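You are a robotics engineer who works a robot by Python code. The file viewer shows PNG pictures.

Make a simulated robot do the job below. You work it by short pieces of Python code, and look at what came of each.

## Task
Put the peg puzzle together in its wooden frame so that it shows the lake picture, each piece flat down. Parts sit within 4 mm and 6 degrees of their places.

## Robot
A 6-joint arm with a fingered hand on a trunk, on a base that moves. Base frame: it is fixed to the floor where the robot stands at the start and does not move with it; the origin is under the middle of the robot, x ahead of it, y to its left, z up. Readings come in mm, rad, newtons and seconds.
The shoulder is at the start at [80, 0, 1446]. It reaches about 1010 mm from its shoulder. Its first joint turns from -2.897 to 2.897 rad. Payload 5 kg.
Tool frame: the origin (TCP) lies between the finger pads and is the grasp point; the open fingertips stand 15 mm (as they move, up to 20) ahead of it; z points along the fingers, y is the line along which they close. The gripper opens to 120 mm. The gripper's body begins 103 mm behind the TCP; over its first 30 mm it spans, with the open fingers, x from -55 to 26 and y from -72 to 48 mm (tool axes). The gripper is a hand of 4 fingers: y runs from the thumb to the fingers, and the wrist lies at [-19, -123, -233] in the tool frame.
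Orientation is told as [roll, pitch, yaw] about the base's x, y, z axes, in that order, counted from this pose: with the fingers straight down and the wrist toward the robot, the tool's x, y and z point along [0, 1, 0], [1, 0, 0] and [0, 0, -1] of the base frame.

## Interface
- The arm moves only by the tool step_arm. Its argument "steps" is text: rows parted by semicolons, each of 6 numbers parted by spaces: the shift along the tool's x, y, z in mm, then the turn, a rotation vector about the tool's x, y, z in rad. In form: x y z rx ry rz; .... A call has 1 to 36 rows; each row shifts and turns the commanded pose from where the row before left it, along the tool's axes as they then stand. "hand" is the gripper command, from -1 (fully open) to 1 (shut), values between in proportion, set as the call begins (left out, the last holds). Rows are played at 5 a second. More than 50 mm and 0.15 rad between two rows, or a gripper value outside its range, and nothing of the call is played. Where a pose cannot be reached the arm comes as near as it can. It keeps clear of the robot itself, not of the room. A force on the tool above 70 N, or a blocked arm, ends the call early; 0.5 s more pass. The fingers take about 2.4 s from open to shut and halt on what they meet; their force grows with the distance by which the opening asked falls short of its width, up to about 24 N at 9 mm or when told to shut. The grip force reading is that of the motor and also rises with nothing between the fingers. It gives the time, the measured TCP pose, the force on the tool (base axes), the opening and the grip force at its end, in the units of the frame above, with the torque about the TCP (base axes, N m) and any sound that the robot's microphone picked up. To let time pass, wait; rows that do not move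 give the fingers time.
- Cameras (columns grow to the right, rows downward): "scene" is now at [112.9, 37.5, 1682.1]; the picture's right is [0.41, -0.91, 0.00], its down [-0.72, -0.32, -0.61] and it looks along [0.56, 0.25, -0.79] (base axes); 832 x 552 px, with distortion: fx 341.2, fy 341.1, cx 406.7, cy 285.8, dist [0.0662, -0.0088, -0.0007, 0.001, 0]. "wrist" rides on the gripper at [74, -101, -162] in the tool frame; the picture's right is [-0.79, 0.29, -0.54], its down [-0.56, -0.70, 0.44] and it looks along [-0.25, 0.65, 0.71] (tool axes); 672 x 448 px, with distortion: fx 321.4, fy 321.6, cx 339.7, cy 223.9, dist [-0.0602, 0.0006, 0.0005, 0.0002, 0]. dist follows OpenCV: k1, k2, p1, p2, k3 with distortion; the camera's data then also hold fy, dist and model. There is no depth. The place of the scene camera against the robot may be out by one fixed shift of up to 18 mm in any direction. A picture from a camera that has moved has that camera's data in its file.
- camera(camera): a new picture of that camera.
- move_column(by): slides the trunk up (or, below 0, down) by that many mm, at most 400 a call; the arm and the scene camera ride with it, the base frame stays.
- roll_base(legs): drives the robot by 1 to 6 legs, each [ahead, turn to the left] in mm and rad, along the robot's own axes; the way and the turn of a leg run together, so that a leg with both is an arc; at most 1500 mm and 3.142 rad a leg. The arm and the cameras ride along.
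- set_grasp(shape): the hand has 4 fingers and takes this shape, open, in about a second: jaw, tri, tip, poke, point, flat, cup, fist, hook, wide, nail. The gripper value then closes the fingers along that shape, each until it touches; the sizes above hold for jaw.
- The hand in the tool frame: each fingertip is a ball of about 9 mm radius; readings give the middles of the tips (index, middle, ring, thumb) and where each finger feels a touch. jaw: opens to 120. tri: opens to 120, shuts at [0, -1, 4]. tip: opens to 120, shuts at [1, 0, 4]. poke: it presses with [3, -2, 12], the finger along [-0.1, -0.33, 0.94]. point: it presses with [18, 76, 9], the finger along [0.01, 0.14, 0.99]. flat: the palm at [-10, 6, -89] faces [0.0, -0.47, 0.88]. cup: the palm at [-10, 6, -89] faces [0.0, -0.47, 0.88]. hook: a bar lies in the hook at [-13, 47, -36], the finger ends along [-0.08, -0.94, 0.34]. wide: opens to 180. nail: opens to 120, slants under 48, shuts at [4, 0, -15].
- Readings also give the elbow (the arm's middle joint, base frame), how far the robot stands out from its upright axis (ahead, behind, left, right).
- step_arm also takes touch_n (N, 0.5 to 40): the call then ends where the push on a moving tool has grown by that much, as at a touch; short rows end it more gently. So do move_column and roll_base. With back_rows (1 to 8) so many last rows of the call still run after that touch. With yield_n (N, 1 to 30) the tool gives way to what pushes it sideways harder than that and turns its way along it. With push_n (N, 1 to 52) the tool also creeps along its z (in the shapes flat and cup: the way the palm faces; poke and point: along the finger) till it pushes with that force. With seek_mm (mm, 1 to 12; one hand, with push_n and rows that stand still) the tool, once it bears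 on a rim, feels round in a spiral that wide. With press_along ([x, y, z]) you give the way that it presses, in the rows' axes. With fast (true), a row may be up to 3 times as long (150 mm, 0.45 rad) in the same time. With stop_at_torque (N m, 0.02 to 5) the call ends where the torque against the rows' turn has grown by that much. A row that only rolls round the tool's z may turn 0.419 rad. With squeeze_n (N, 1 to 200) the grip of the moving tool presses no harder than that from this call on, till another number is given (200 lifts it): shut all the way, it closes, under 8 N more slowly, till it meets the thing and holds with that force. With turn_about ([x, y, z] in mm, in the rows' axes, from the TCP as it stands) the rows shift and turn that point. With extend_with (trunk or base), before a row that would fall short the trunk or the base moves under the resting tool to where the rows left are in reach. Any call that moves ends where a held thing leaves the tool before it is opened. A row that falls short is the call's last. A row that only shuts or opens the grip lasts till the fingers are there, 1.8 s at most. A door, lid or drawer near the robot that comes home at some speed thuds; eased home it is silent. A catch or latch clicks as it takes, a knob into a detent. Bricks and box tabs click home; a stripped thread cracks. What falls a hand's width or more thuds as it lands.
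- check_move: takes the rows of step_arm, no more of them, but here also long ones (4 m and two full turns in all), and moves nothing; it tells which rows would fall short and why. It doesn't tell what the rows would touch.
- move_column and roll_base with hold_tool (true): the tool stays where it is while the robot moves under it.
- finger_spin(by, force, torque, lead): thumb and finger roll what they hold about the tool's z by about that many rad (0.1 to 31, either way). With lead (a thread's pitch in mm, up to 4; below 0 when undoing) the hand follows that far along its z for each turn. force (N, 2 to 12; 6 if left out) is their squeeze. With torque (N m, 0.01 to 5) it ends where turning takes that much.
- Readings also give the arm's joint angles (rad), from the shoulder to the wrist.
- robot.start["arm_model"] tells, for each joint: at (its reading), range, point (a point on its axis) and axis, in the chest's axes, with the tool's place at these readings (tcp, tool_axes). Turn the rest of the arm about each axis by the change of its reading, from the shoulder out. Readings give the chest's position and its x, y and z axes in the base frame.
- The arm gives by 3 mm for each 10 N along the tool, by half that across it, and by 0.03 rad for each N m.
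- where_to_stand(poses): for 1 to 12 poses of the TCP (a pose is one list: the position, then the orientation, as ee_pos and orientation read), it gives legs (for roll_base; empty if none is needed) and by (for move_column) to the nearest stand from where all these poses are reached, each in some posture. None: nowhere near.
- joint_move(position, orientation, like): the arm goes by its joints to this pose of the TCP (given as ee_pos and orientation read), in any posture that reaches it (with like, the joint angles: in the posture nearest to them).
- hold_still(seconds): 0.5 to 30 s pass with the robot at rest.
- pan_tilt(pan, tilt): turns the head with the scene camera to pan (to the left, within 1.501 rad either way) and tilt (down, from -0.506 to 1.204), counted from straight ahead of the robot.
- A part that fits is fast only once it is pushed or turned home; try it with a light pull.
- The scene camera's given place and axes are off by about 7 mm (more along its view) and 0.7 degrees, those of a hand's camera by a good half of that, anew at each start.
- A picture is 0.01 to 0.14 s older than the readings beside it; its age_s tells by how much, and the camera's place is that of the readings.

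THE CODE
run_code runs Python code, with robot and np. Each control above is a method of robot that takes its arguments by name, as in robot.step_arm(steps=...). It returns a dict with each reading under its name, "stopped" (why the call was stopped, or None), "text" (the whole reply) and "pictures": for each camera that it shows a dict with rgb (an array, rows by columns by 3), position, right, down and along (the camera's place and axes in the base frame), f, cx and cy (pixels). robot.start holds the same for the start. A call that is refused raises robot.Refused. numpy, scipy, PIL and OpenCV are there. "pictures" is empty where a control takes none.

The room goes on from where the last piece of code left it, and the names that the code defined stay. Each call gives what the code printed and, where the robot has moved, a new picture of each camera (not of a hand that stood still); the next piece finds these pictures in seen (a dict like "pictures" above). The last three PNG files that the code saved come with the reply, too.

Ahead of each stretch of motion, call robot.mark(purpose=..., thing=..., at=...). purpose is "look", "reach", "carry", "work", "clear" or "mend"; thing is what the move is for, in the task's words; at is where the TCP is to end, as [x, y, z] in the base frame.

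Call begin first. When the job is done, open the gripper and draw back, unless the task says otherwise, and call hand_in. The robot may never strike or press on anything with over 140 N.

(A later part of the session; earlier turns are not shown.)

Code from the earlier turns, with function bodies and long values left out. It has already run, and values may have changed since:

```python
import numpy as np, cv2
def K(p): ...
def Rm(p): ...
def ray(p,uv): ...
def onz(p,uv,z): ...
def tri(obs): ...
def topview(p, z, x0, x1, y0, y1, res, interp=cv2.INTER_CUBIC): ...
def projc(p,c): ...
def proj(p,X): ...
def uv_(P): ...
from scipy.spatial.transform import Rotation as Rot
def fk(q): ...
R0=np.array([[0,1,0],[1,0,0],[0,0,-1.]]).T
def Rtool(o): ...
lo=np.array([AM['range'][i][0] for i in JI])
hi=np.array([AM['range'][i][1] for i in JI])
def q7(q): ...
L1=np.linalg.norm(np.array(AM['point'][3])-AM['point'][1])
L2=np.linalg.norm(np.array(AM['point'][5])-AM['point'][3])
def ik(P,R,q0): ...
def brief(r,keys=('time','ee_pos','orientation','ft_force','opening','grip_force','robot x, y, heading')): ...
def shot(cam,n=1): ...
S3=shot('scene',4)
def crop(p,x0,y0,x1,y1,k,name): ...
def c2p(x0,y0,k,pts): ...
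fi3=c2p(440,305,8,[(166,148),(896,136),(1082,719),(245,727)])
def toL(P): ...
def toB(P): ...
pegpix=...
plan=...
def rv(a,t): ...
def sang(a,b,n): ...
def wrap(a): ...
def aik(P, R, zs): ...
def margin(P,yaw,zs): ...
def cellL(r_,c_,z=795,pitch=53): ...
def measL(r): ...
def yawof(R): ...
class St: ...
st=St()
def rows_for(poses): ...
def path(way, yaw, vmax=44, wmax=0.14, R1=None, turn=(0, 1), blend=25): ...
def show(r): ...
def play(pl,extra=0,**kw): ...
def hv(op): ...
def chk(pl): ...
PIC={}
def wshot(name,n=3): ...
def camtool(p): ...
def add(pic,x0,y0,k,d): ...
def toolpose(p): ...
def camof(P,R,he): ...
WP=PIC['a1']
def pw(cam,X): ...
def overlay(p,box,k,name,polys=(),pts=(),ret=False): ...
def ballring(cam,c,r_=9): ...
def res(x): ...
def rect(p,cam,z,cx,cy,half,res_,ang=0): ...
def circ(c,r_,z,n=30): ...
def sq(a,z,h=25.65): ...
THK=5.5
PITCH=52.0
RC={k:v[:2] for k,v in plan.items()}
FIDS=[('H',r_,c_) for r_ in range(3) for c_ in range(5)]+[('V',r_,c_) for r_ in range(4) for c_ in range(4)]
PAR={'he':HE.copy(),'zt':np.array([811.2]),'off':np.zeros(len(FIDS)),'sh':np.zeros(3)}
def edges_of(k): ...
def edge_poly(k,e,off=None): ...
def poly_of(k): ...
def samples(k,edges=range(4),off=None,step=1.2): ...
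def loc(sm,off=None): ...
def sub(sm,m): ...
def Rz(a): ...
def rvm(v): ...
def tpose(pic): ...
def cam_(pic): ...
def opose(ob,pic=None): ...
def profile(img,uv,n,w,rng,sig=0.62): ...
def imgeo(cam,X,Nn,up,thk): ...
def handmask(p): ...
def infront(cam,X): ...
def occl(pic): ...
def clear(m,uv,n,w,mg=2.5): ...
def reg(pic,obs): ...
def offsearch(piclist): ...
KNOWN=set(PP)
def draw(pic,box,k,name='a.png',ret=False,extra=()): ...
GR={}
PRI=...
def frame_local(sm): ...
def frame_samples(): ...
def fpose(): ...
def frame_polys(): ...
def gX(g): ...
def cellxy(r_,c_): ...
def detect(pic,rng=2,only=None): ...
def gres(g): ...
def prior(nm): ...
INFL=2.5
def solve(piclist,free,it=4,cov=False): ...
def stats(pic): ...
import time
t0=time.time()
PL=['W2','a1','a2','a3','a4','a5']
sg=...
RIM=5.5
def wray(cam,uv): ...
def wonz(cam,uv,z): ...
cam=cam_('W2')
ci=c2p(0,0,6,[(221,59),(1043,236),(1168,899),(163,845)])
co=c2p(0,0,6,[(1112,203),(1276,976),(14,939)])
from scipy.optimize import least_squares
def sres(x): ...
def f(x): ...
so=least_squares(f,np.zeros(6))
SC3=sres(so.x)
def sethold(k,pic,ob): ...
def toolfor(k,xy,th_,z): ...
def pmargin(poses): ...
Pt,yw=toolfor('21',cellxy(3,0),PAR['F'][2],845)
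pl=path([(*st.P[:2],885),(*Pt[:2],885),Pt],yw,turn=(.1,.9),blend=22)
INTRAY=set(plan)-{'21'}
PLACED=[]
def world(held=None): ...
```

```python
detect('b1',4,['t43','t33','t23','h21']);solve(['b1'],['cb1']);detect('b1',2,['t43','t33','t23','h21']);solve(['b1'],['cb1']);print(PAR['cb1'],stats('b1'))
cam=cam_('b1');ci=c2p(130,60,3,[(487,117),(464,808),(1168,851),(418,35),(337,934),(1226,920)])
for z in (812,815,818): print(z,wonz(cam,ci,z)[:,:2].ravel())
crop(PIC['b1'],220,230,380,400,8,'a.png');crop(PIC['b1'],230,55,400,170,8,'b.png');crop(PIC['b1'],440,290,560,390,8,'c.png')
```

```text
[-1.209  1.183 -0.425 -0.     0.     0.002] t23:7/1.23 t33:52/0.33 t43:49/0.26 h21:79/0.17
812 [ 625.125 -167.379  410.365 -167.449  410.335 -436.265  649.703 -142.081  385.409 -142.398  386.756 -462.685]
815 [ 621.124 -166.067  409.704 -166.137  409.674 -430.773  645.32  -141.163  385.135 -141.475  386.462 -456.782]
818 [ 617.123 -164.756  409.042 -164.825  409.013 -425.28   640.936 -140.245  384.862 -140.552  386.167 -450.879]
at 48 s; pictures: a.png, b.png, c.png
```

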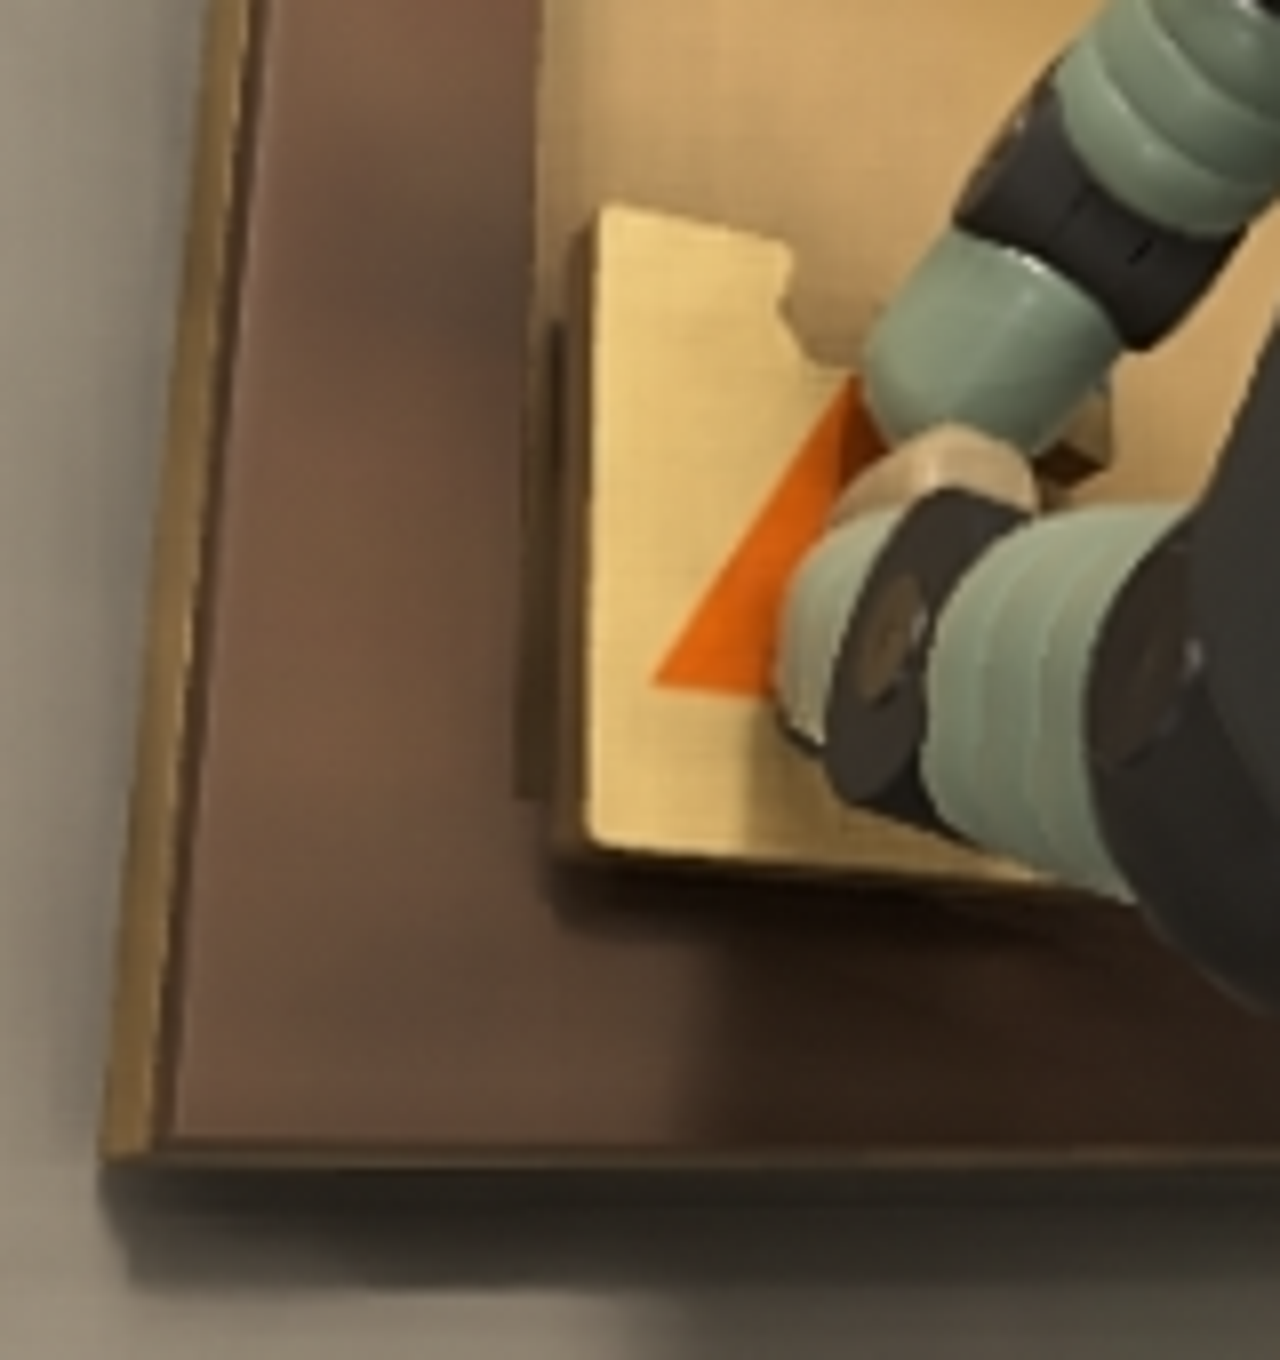

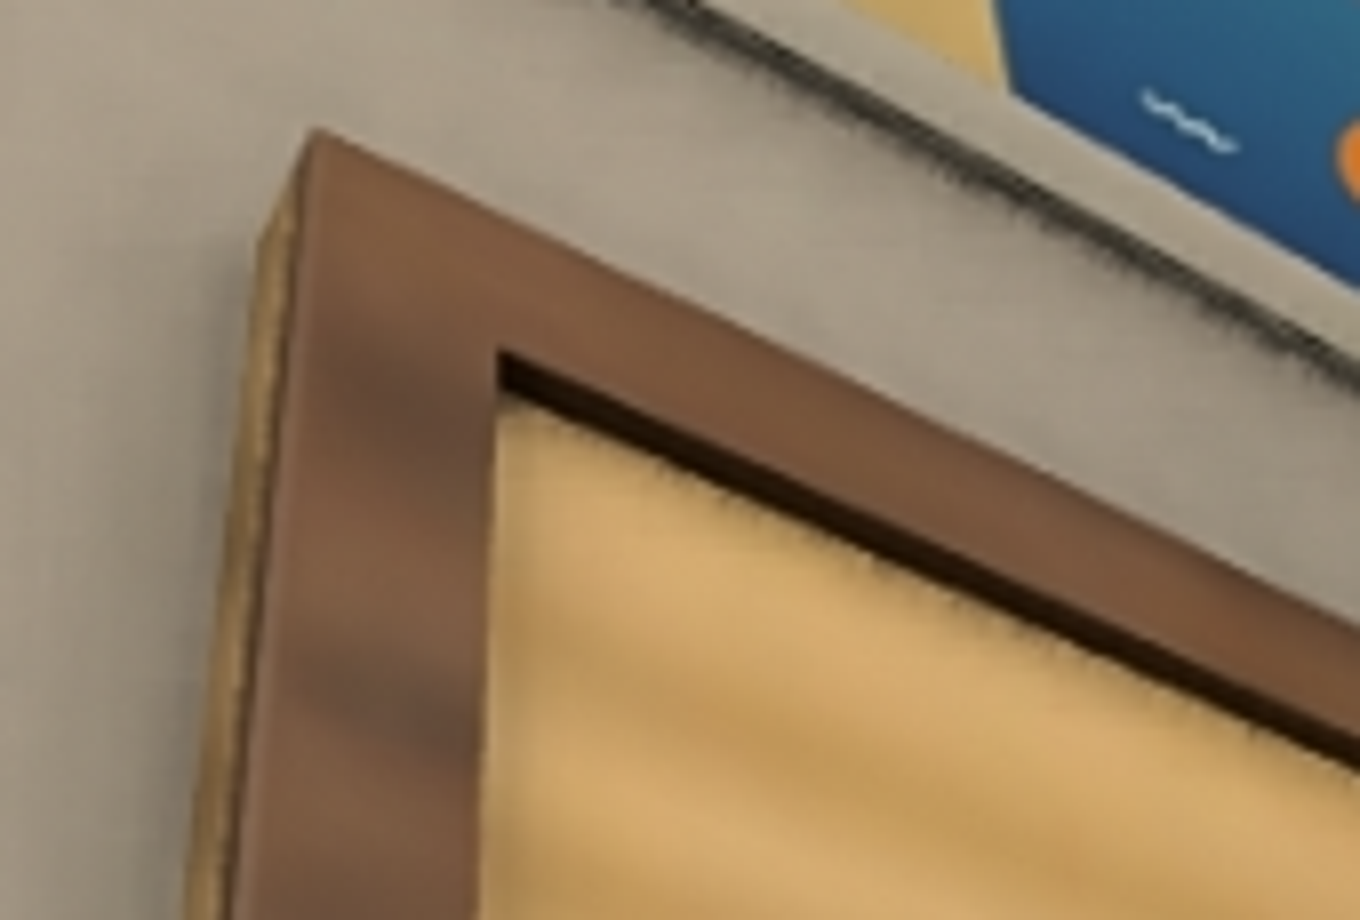

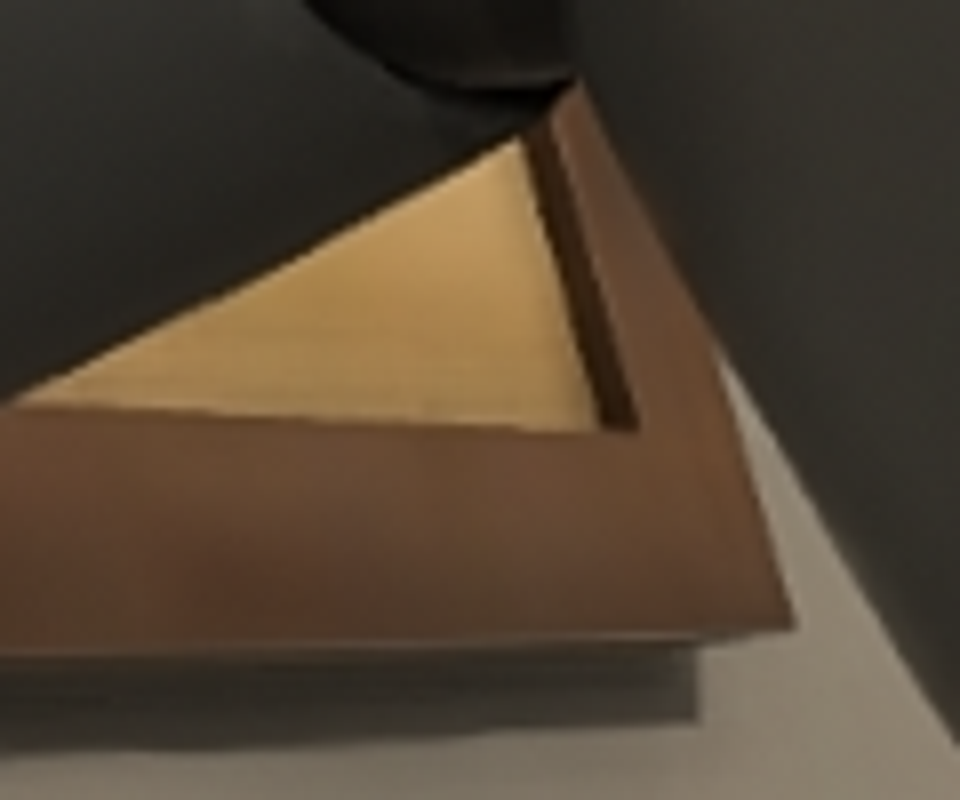

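```python
PAR['F']=np.array([513.4,-295.6,0.]);PAR['fz']=np.array([817.5,817.5]);PRI['fz']=(PAR['fz'].copy(),np.array([3.,3]));PAR['fs']=np.array([104.4,130.6,25.])
PIC['W2']['loose']=3
_det=detect
def detect(pic,rng=2,only=None):
    _det(pic,rng,only)
    for g in GR[pic]:
        if g['ob']=='F':
            m=(g['sm']['o']==0)|(g['w']<.01)|(g['w']>2.2)
            g['sm']=sub(g['sm'],m)
            for a in ('uv','n','sd','w'): g[a]=g[a][m]
PL=['W2','a1','a2','a3','a4','a5','b1']
for rng in (4,2,1.5):
    for p_ in ('W2','b1'): detect(p_,rng)
    obs_=sorted({g['ob'] for p_ in PL for g in GR[p_]})
    sg=solve(PL,['c'+p_ for p_ in PL]+obs_+['he','zt','off','sh','fs','fz'],it=2)
print('he',PAR['he'][:3],np.degrees(PAR['he'][3:]),sg['he'][:3],np.degrees(sg['he'][3:]));print(PAR['zt'],PAR['sh'],PAR['F'],sg['F'],PAR['fs'],sg['fs'],PAR['fz'],sg['fz'])
for p_ in ('W2','a5','b1'): print(p_,tpose(p_)[0],PAR['c'+p_][:3],np.degrees(PAR['c'+p_][3:]),sg['c'+p_][:3],stats(p_))
print(PAR['h21'],PRI['h21'][0])
for p_ in ('W2','b1'):
  g=[g for g in GR[p_] if g['ob']=='F'][0];rs=gres(g)
  for o in (0,1):
    for ax in (0,1):
        for s_ in (1,-1):
            m=(g['sm']['o']==o)&(g['sm']['ax']==ax)&(g['sm']['sg']==s_)
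            if m.any(): print(p_,o,ax,s_,m.sum(),np.median(rs[m]).round(2),np.median(g['w'][m]).round(1))
SHOWPTS=True;draw('b1',(220,60,560,400),4)
```

```text
he [-0.792 -1.582  2.098] [0.139 0.35  0.317] [0.614 0.635 0.513] [0.056 0.051 0.064]
[811.111] [ 0.042 -0.073  0.259] [ 514.185 -292.791    0.007] [0.835 0.883 0.001] [103.815 129.98   24.657] [0.146 0.316 0.082] [820.25 817.5 ] [0.603 3.   ]
W2 [ 428.078  148.968 1097.909] [-0.425 -0.953  0.403] [-0.144  0.152  0.055] [1.04  1.005 0.579] t31:69/0.09 t32:85/0.11 t33:91/0.10 t41:103/0.11 t42:114/0.11 t43:113/0.10 F:608/0.13
a5 [711.864 157.348 827.241] [ 0.179 -0.93   0.881] [-0.036 -0.031 -0.017] [0.243 0.247 0.231] t00:100/0.11 t01:102/0.12 t02:81/0.13 t10:102/0.11 t11:97/0.08 t20:110/0.20 t21b:47/0.08 t23:45/0.12 t30:41/0.11 t31:42/0.09 t32:50/0.11 t33:63/0.15
b1 [ 432.341 -190.548  845.532] [0.179 1.074 0.133] [ 0.014 -0.028  0.046] [0.481 0.446 0.334] t23:12/0.36 t32:6/3.18 t33:65/0.12 t43:93/0.13 F:273/0.10 h21:78/0.08
[ -2.052  -0.881 -16.189  -0.005   0.017   0.409] [ -1.624  -1.565 -16.137  -0.001  -0.      0.416]
W2 0 0 1 85 -0.88 0.7
W2 0 0 -1 85 0.04 1.0
W2 0 1 1 67 0.12 0.0
W2 0 1 -1 67 -0.02 2.7
W2 1 0 1 83 -0.27 0.0
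W2 1 0 -1 101 0.08 0.0
W2 1 1 1 53 0.13 2.4
W2 1 1 -1 67 -0.04 0.0
b1 0 0 1 52 0.07 4.3
b1 0 0 -1 27 0.08 0.0
b1 0 1 1 64 0.12 0.0
b1 0 1 -1 10 -0.11 4.8
b1 1 0 1 67 0.0 0.0
b1 1 1 1 45 0.17 2.5
b1 1 1 -1 8 -0.02 0.0
at 48 s; pictures: a.png
```

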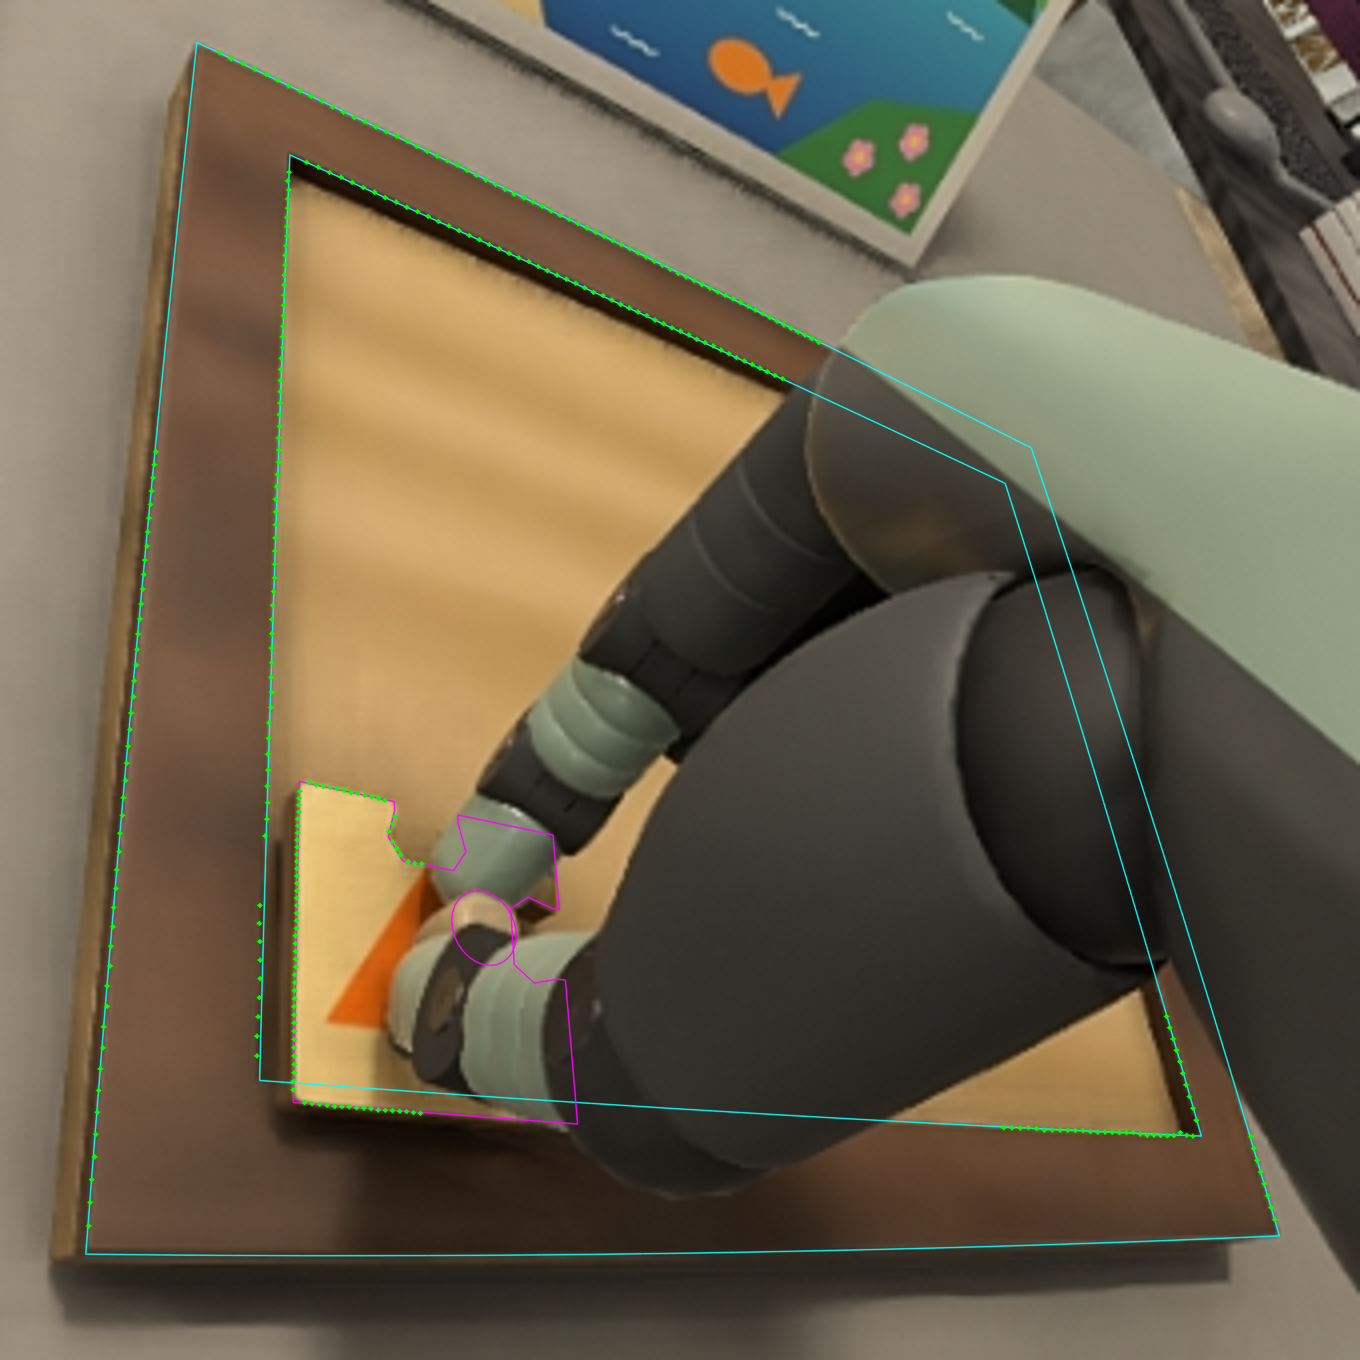

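```python
def heldnow(k,pic):
    P,R=opose('h'+k,pic);return P,Rot.from_matrix(R).as_euler('xyz')
sethold('21','a5','t21b');solve(['b1'],['h21']);print(PAR['h21'],PRI['h21'][0])
P,e=heldnow('21','b1');print(P,np.degrees(e),cellxy(3,0),np.degrees(PAR['F'][2]))
def corr(k,pic,xy,th_):
    # commanded pose that brings the held piece's middle to xy at heading th_
    P,e=heldnow(k,pic);Pt,_=tpose(pic);dth=wrap(th_-e[2]);Pn=Pt+Rz(dth)@(P-Pt)
    return st.P+np.r_[np.array(xy)-Pn[:2],0],st.yaw+dth
Pc,yw=corr('21','b1',cellxy(3,0)+[1.6,-1.6],PAR['F'][2]);print(Pc-st.P,np.degrees(yw-st.yaw))
Rn=Rtool([0,0,yw]);poses=[(Pc+[0,0,-.5],Rn)]+[(Pc+[0,0,-z],Rn) for z in (1.5,3,4.5,6,7,7.7,8.4,9.1,9.8,10.5,11.2,11.9,12.6)]
def guarded(poses,yw,**kw):
    r=robot.step_arm(steps=rows_for(poses),**kw);st.R=poses[-1][1].copy();st.yaw=yw;st.P=poses[-1][0].copy();st.last=r
    if r['stopped']:
        import re;m=re.search(r'row (\d+)',r['stopped']);i=int(m.group(1))-1 if m else len(poses)-1
        st.P=poses[max(i-1,0)][0].copy();st.R=poses[max(i-1,0)][1].copy()
    show(r);return r
r=guarded(poses,yw,touch_n=2)
wshot('b2');reg('b2',world('21'))
for rng in (3,1.5):
    detect('b2',rng);sg=solve(['b2'],['cb2','h21'])
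print(tpose('b2')[0],st.P,stats('b2'));P,e=heldnow('21','b2');print(P,np.degrees(e),P[:2]-cellxy(3,0),PAR['h21'])
SHOWPTS=False;draw('b2',(240,230,400,390),8)
```

```text
[ -2.083  -0.855 -16.164  -0.004   0.018   0.409] [ -1.966  -0.878 -16.13   -0.001  -0.      0.424]
[ 430.057 -190.451  829.373] [ 0.339  1.151 -0.335] [ 435.451 -189.346] 0.4053289730146595
[ 6.996 -0.466  0.   ] 0.7402411685202049
t=51.2 stop=stopped in row 13: the force on the tool changed by as much as was asked; the commanded pose now lies on the row's line, as far along as the tool got L=[ 440.7 -192.   837.3] rpy=[ -0.06   0.   -23.04] d=[-0.8 -1.4  3.5] dyaw=0.10 F=[-1.  -0.3  0.5] open=8.7 grip=12.1 zs=1347.2
   > touch: [[2.0, 4.3, 5.0], -, -, [-0.2, -6.6, 2.9]]
   > joints allow a turn about the tool's z of: [1.396, -1.222]
   > stopped in row 13: the force on the tool changed by as much as was asked; the commanded pose now lies on the row's line, as far along as the tool got
[ 440.663 -191.158  836.137] [ 441.498 -190.557  833.8  ] t33:90/0.19 t43:98/0.13 F:271/0.14 h21:78/0.07
[ 438.942 -190.639  820.013] [ 0.083 -0.377 -2.388] [ 3.491 -1.293] [ -1.784  -0.18  -16.124   0.005  -0.006   0.359]
at 51 s; pictures: scene, wrist, a.png
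```

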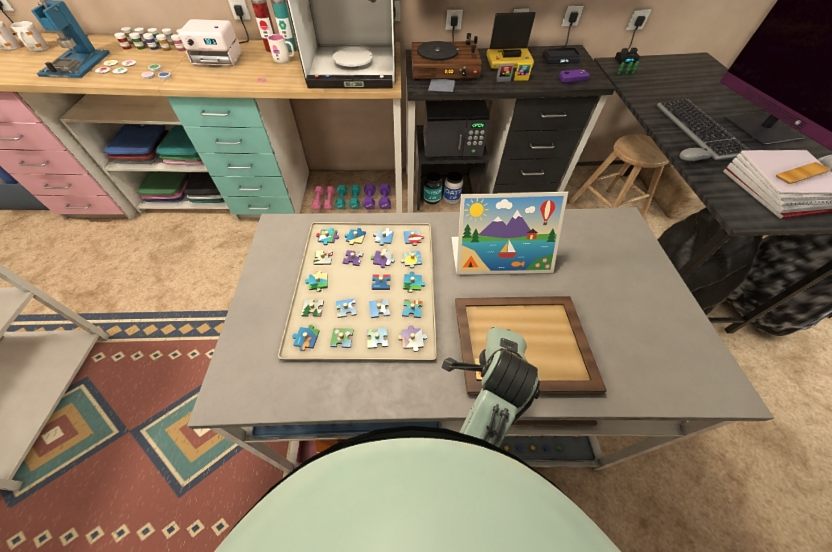

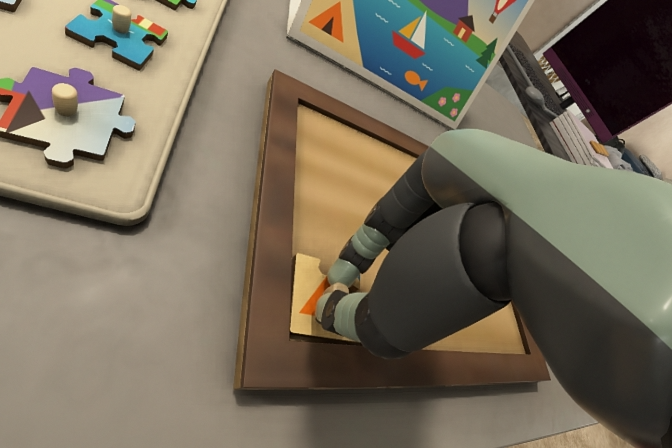

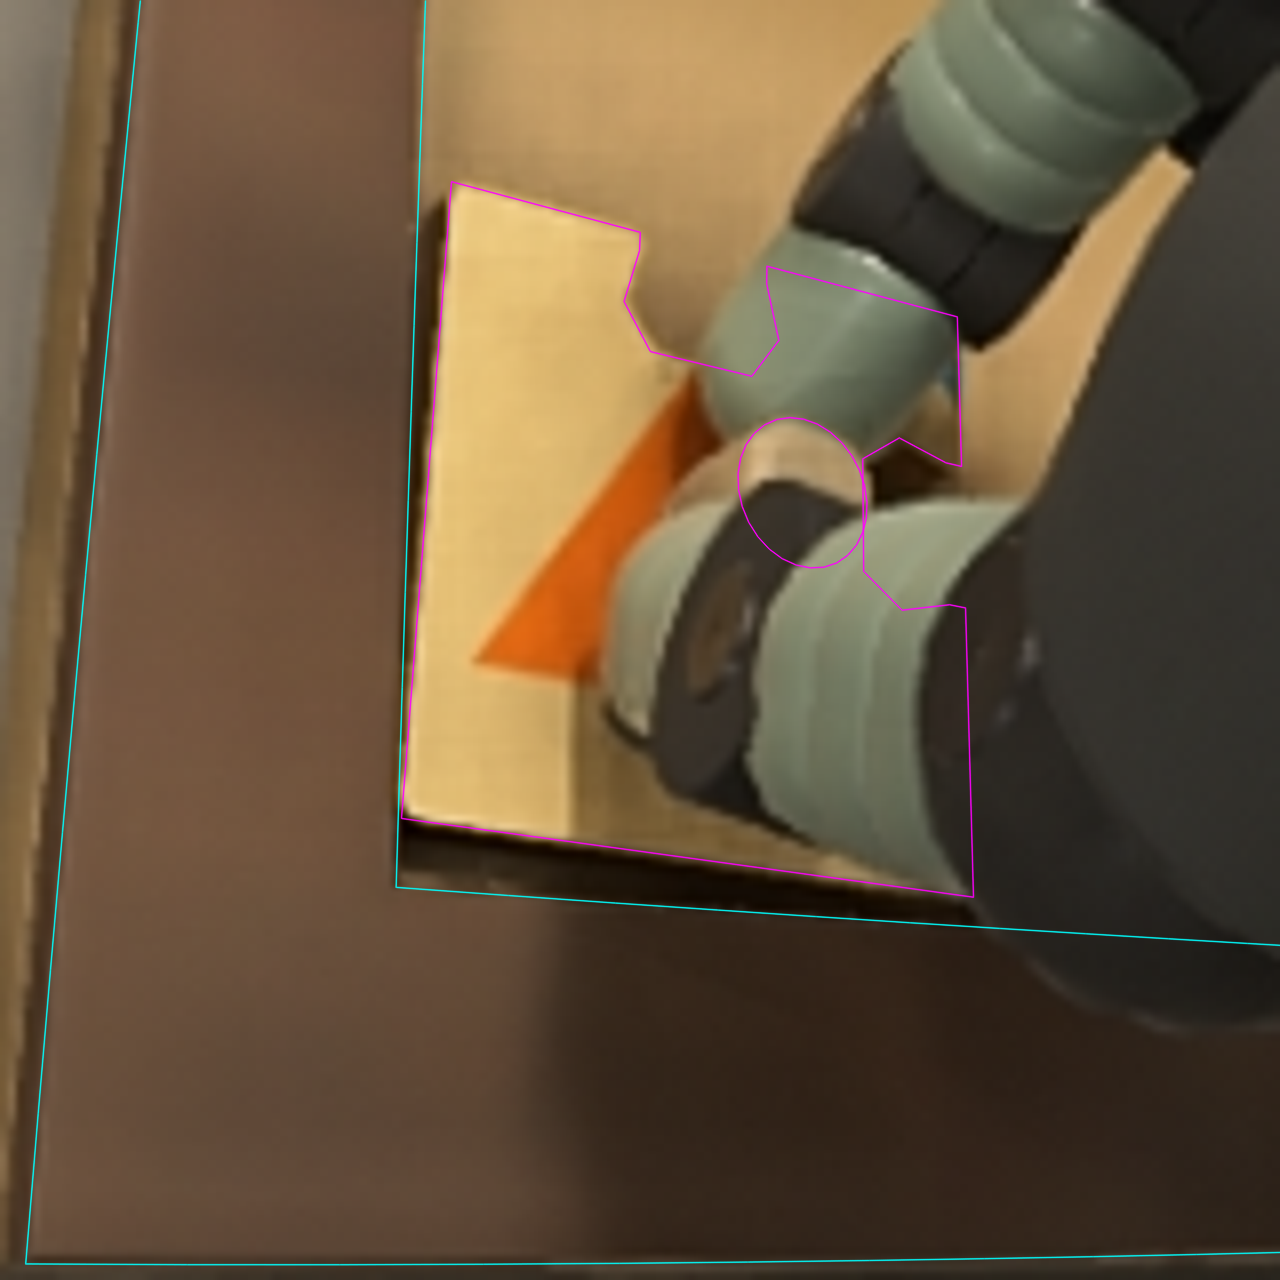

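```python
PITCH=51.85;PAR['fz'][1]=820.0;PRI['fz']=(np.array([820.,820.]),np.array([2.,.4]))
st.P[2]=836.137-0.7
Pc,yw=corr('21','b2',cellxy(3,0),PAR['F'][2]);Pc[2]+=0.4;print(Pc-st.P,np.degrees(yw-st.yaw))
r=play(path([Pc],yw,vmax=1.6),extra=1)
def look(name,held,free=None,rngs=(3,1.5)):
    wshot(name);reg(name,world(held));PL.append(name)
    for rng in rngs:
        detect(name,rng);sg=solve([name],['c'+name]+(['h'+held] if held else [])+list(free or []))
    print(name,'tool',tpose(name)[0].round(2),'minus cmd',(tpose(name)[0]-st.P).round(2),stats(name))
    if held:
        P,e=heldnow(held,name);print('  piece',P.round(2),'rpy',np.degrees(e).round(2),'to cell',(P[:2]-cellxy(*RC[held])).round(2),'dth %.2f'%np.degrees(wrap(e[2]-PAR['F'][2])),'in hand',PAR['h'+held])
    return sg
PL.append('b2');sg=look('b3','21');draw('b3',(240,230,400,390),8)
```

```text
[-3.241  1.08   0.4  ] 2.7935591353435996
t=52.3 stop=None L=[ 437.9 -190.3  835.5] rpy=[ -0.11  -0.06 -20.29] d=[-0.3 -0.8 -0.3] dyaw=0.06 F=[-0.3 -0.9  0.4] open=8.7 grip=13.0 zs=1347.2
   > touch: [[-0.1, 4.0, 5.1], -, -, [-0.2, -8.0, 3.1]]
   > joints allow a turn about the tool's z of: [1.396, -1.222]
b3 tool [ 437.7  -189.74  836.1 ] minus cmd [-0.55 -0.26  0.26] t23:10/0.35 t33:90/0.16 t43:112/0.11 F:256/0.12 h21:77/0.08
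  piece [ 436.03 -189.45  819.96] rpy [ 0.03 -0.14  0.26] to cell [0.35 0.19] dth -0.14 in hand [ -1.717  -0.284 -16.141   0.003   0.001   0.359]
at 52 s; pictures: scene, wrist, a.png
```

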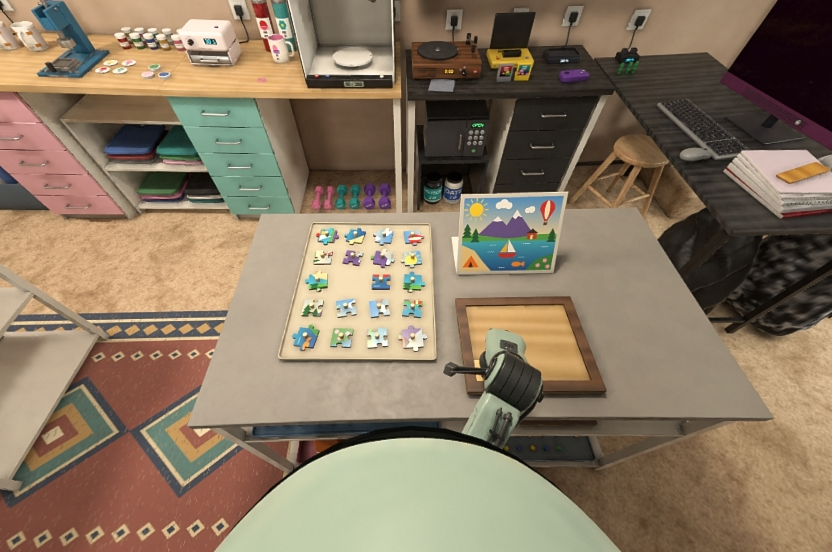

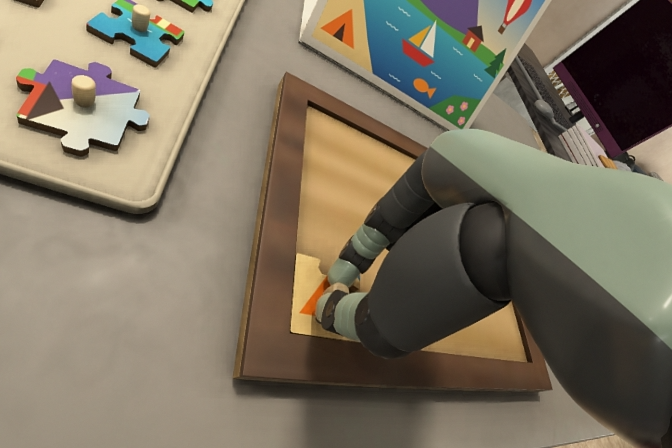

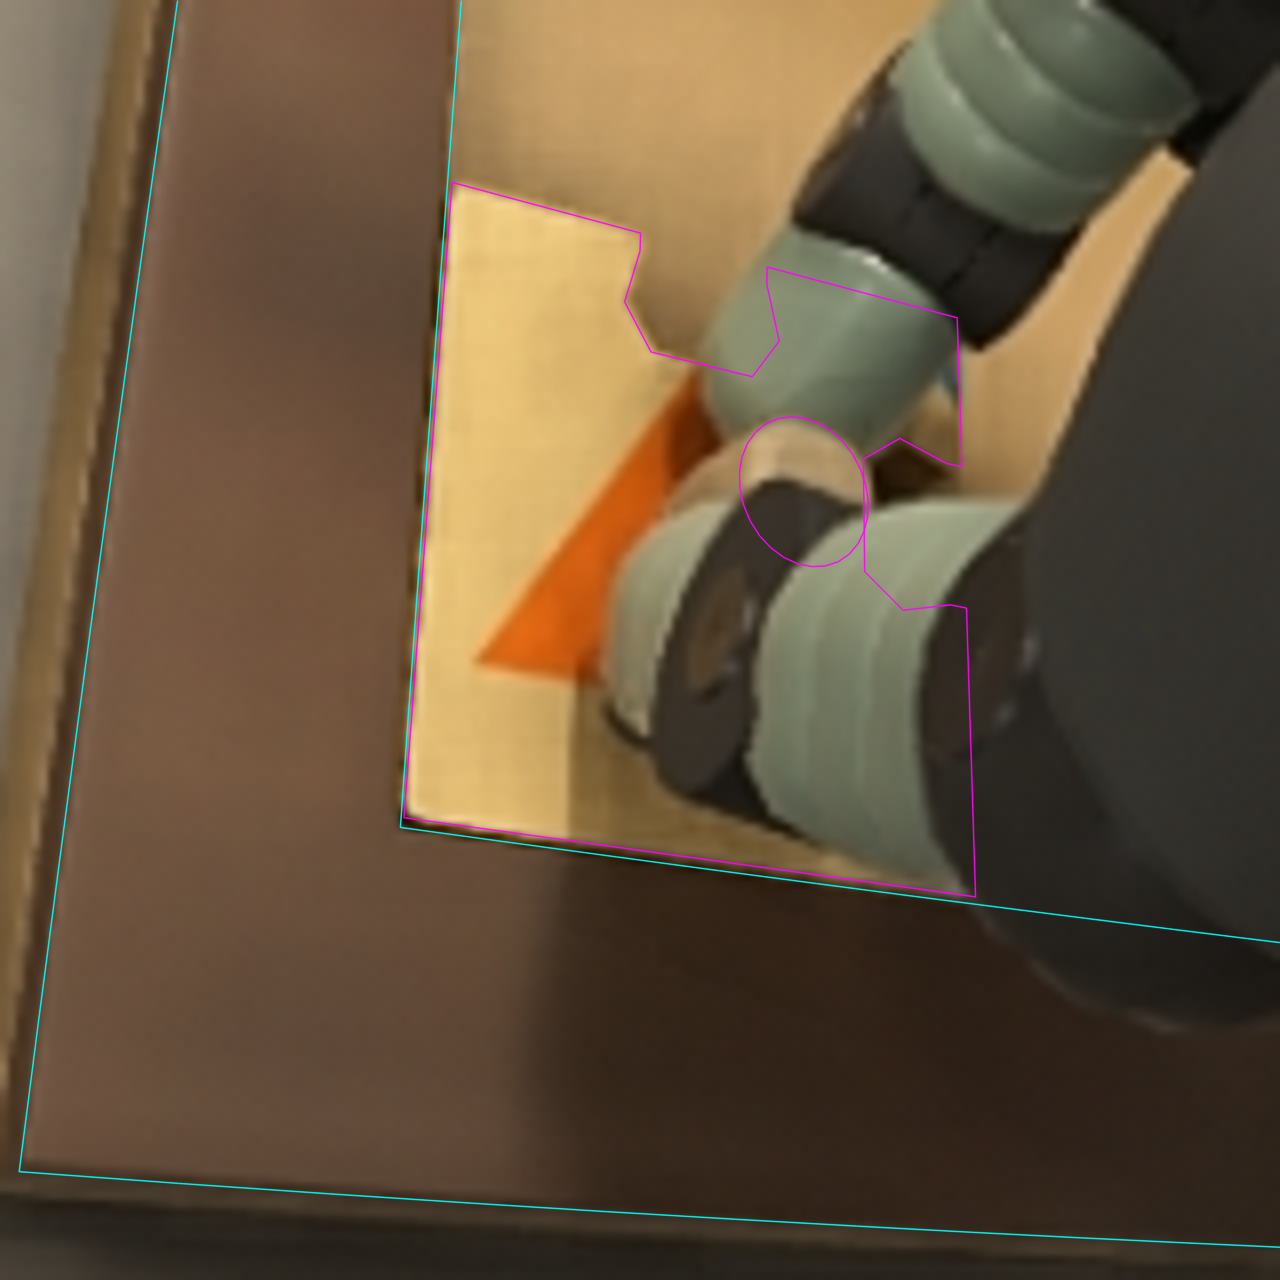

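```python
def release(k,name):
    P,e=heldnow(k,PL[-1]);PAR['f'+k]=np.r_[P[:2],e[2]];a=PAR['f'+k].copy()
    robot.mark(purpose="clear",thing=NAME[k],at=toB(st.P+[0,0,50]).tolist())
    r=play(([(st.P,st.R)],st.yaw,st.tilt),extra=1,hand=hv(25));PLACED.append(k)
    PRI['f'+k]=(a,np.array([.5,.5,.02]))
    sg=look(name,None,['f'+k]);rep(k,sg)
def rep(k,sg=None):
    a=PAR['f'+k];print('  placed',k,RC[k],'off',(a[:2]-cellxy(*RC[k])).round(2),'deg %.2f'%np.degrees(wrap(a[2]-PAR['F'][2])),'' if not sg or 'f'+k not in sg else sg['f'+k].round(3))
NAME={k:f'puzzle piece for row {v[0]+1}, column {v[1]+1}' for k,v in RC.items()};NAME['21']='tent piece'
release('21','b4');draw('b4',(240,230,400,390),8)
for k in ('03','12','13','22'):
    PAR['t'+k][:2]=toL(onz(SC3,c2p(280,235,8,[pegpix[k]]),825)[0])[:2]
def mg(P,yaw,zs):
    o=aik(np.array(P,float),Rtool([0,0,yaw]),zs)
    if o is None: return -1
    q,e,d=o;return min((q-lo).min(),(hi-q).min(),(L1+L2-d)/100,(e[2]-890)/200 if e[0]>250 else 9)
def rng_(P,zs,zz,m=.08):
    ok=[y for y in range(-170,171,5) if min(mg([*P[:2],z],np.radians(y),zs) for z in zz)>m]
    return (ok[0],ok[-1]) if ok else None
for k in sorted(INTRAY):
    print(k,plan[k],'need %.0f'%np.degrees(wrap(PAR['F'][2]-PAR['t'+k][2])),' '.join(f"|{zs}: {rng_(PAR['t'+k],zs,(826,880))}>{rng_(cellxy(*RC[k]),zs,(835,880))}" for zs in (1270,1310,1346,1400)))
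```

```text
t=54.1 stop=None L=[ 437.9 -190.3  835.4] rpy=[ -0.06  -0.17 -20.41] d=[-0.3 -0.8 -0.4] dyaw=-0.06 F=[-0.2 -0.7 -0.4] open=26.7 grip=0.0 zs=1347.2
   > mean force: [-0.08, -0.24, 0.38]
   > joints allow a turn about the tool's z of: [1.396, -1.222]
b4 tool [ 437.67 -189.75  835.99] minus cmd [-0.59 -0.27  0.15] t23:10/0.31 t33:88/0.17 t43:111/0.13 F:254/0.11 f21:26/0.11
  placed 21 (3, 0) off [0.21 0.28] deg -0.09 [0.174 0.275 0.01 ]
00 (2, 2, 90) need 97 |1270: None>(-75, 10) |1310: None>(-90, 20) |1346: None>(-100, 35) |1400: None>(-115, 45)
01 (3, 1, -90) need -76 |1270: (-20, 25)>(-65, -5) |1310: None>(-80, 15) |1346: None>(-90, 25) |1400: None>(-105, 40)
02 (0, 2, 90) need 100 |1270: (-35, 30)>(-90, 35) |1310: (-25, 15)>(-100, 50) |1346: None>(-110, 60) |1400: None>(-125, 80)
03 (0, 4, -90) need -90 |1270: (-45, 25)>(-110, 50) |1310: (-40, 15)>(-120, 60) |1346: (-25, 0)>(-135, 55) |1400: None>(-135, 45)
10 (1, 4, 90) need 90 |1270: (-50, 70)>(-105, 30) |1310: (-45, 60)>(-115, 45) |1346: (-35, 55)>(-125, 55) |1400: (-20, 40)>(-140, 60)
11 (1, 2, 90) need 102 |1270: (-70, 75)>(-80, 20) |1310: (-60, 70)>(-95, 35) |1346: (-55, 60)>(-105, 45) |1400: (-40, 50)>(-115, 60)
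12 (1, 1, 90) need 90 |1270: (-85, 75)>(-70, 20) |1310: (-75, 70)>(-85, 35) |1346: (-70, 60)>(-95, 45) |1400: (-60, 50)>(-110, 60)
13 (0, 0, 90) need 90 |1270: (-90, 70)>(-55, 35) |1310: (-85, 65)>(-80, 45) |1346: (-80, 60)>(-90, 55) |1400: (-70, 45)>(-105, 70)
20 (2, 0, 180) need 173 |1270: (-65, 110)>(-55, 5) |1310: (-80, 105)>(-75, 25) |1346: (-70, 95)>(-85, 35) |1400: (-60, 85)>(-95, 50)
22 (3, 2, 0) need 0 |1270: (-65, 85)>(-75, -5) |1310: (-75, 100)>(-90, 10) |1346: (-85, 105)>(-100, 25) |1400: (-100, 90)>(-115, 35)
23 (2, 4, 180) need -174 |1270: (-70, 75)>(-100, 15) |1310: (-80, 90)>(-110, 30) |1346: (-90, 100)>(-120, 40) |1400: (-110, 85)>(-135, 60)
30 (1, 0, 0) need 3 |1270: (-35, 95)>(-65, 20) |1310: (-45, 105)>(-75, 35) |1346: (-55, 115)>(-85, 45) |1400: (-70, 130)>(-100, 60)
31 (0, 1, 0) need -10 |1270: (-35, 75)>(-70, 35) |1310: (-50, 85)>(-90, 45) |1346: (-55, 95)>(-100, 55) |1400: (-70, 115)>(-115, 75)
32 (0, 3, -90) need -99 |1270: (-35, 60)>(-100, 40) |1310: (-55, 75)>(-110, 55) |1346: (-65, 85)>(-120, 70) |1400: (-75, 100)>(-140, 60)
33 (2, 3, 0) need 8 |1270: (-40, 40)>(-90, 10) |1310: (-60, 65)>(-100, 25) |1346: (-70, 75)>(-110, 35) |1400: (-85, 90)>(-120, 50)
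40 (3, 3, -90) need -80 |1270: (-15, 75)>(-85, 0) |1310: (-30, 90)>(-100, 15) |1346: (-40, 100)>(-110, 25) |1400: (-50, 115)>(-120, 40)
41 (3, 4, 180) need -177 |1270: (-20, 60)>(-95, 5) |1310: (-30, 75)>(-110, 15) |1346: (-40, 85)>(-115, 25) |1400: (-55, 100)>(-130, 40)
42 (2, 1, -90) need -95 |1270: (-25, 45)>(-65, 5) |1310: (-40, 60)>(-80, 25) |1346: (-50, 70)>(-90, 35) |1400: (-65, 85)>(-105, 50)
43 (1, 3, 90) need 87 |1270: (-35, 30)>(-95, 25) |1310: (-50, 45)>(-105, 35) |1346: (-60, 60)>(-110, 45) |1400: (-75, 70)>(-125, 70)
at 54 s; pictures: scene, wrist, a.png
```

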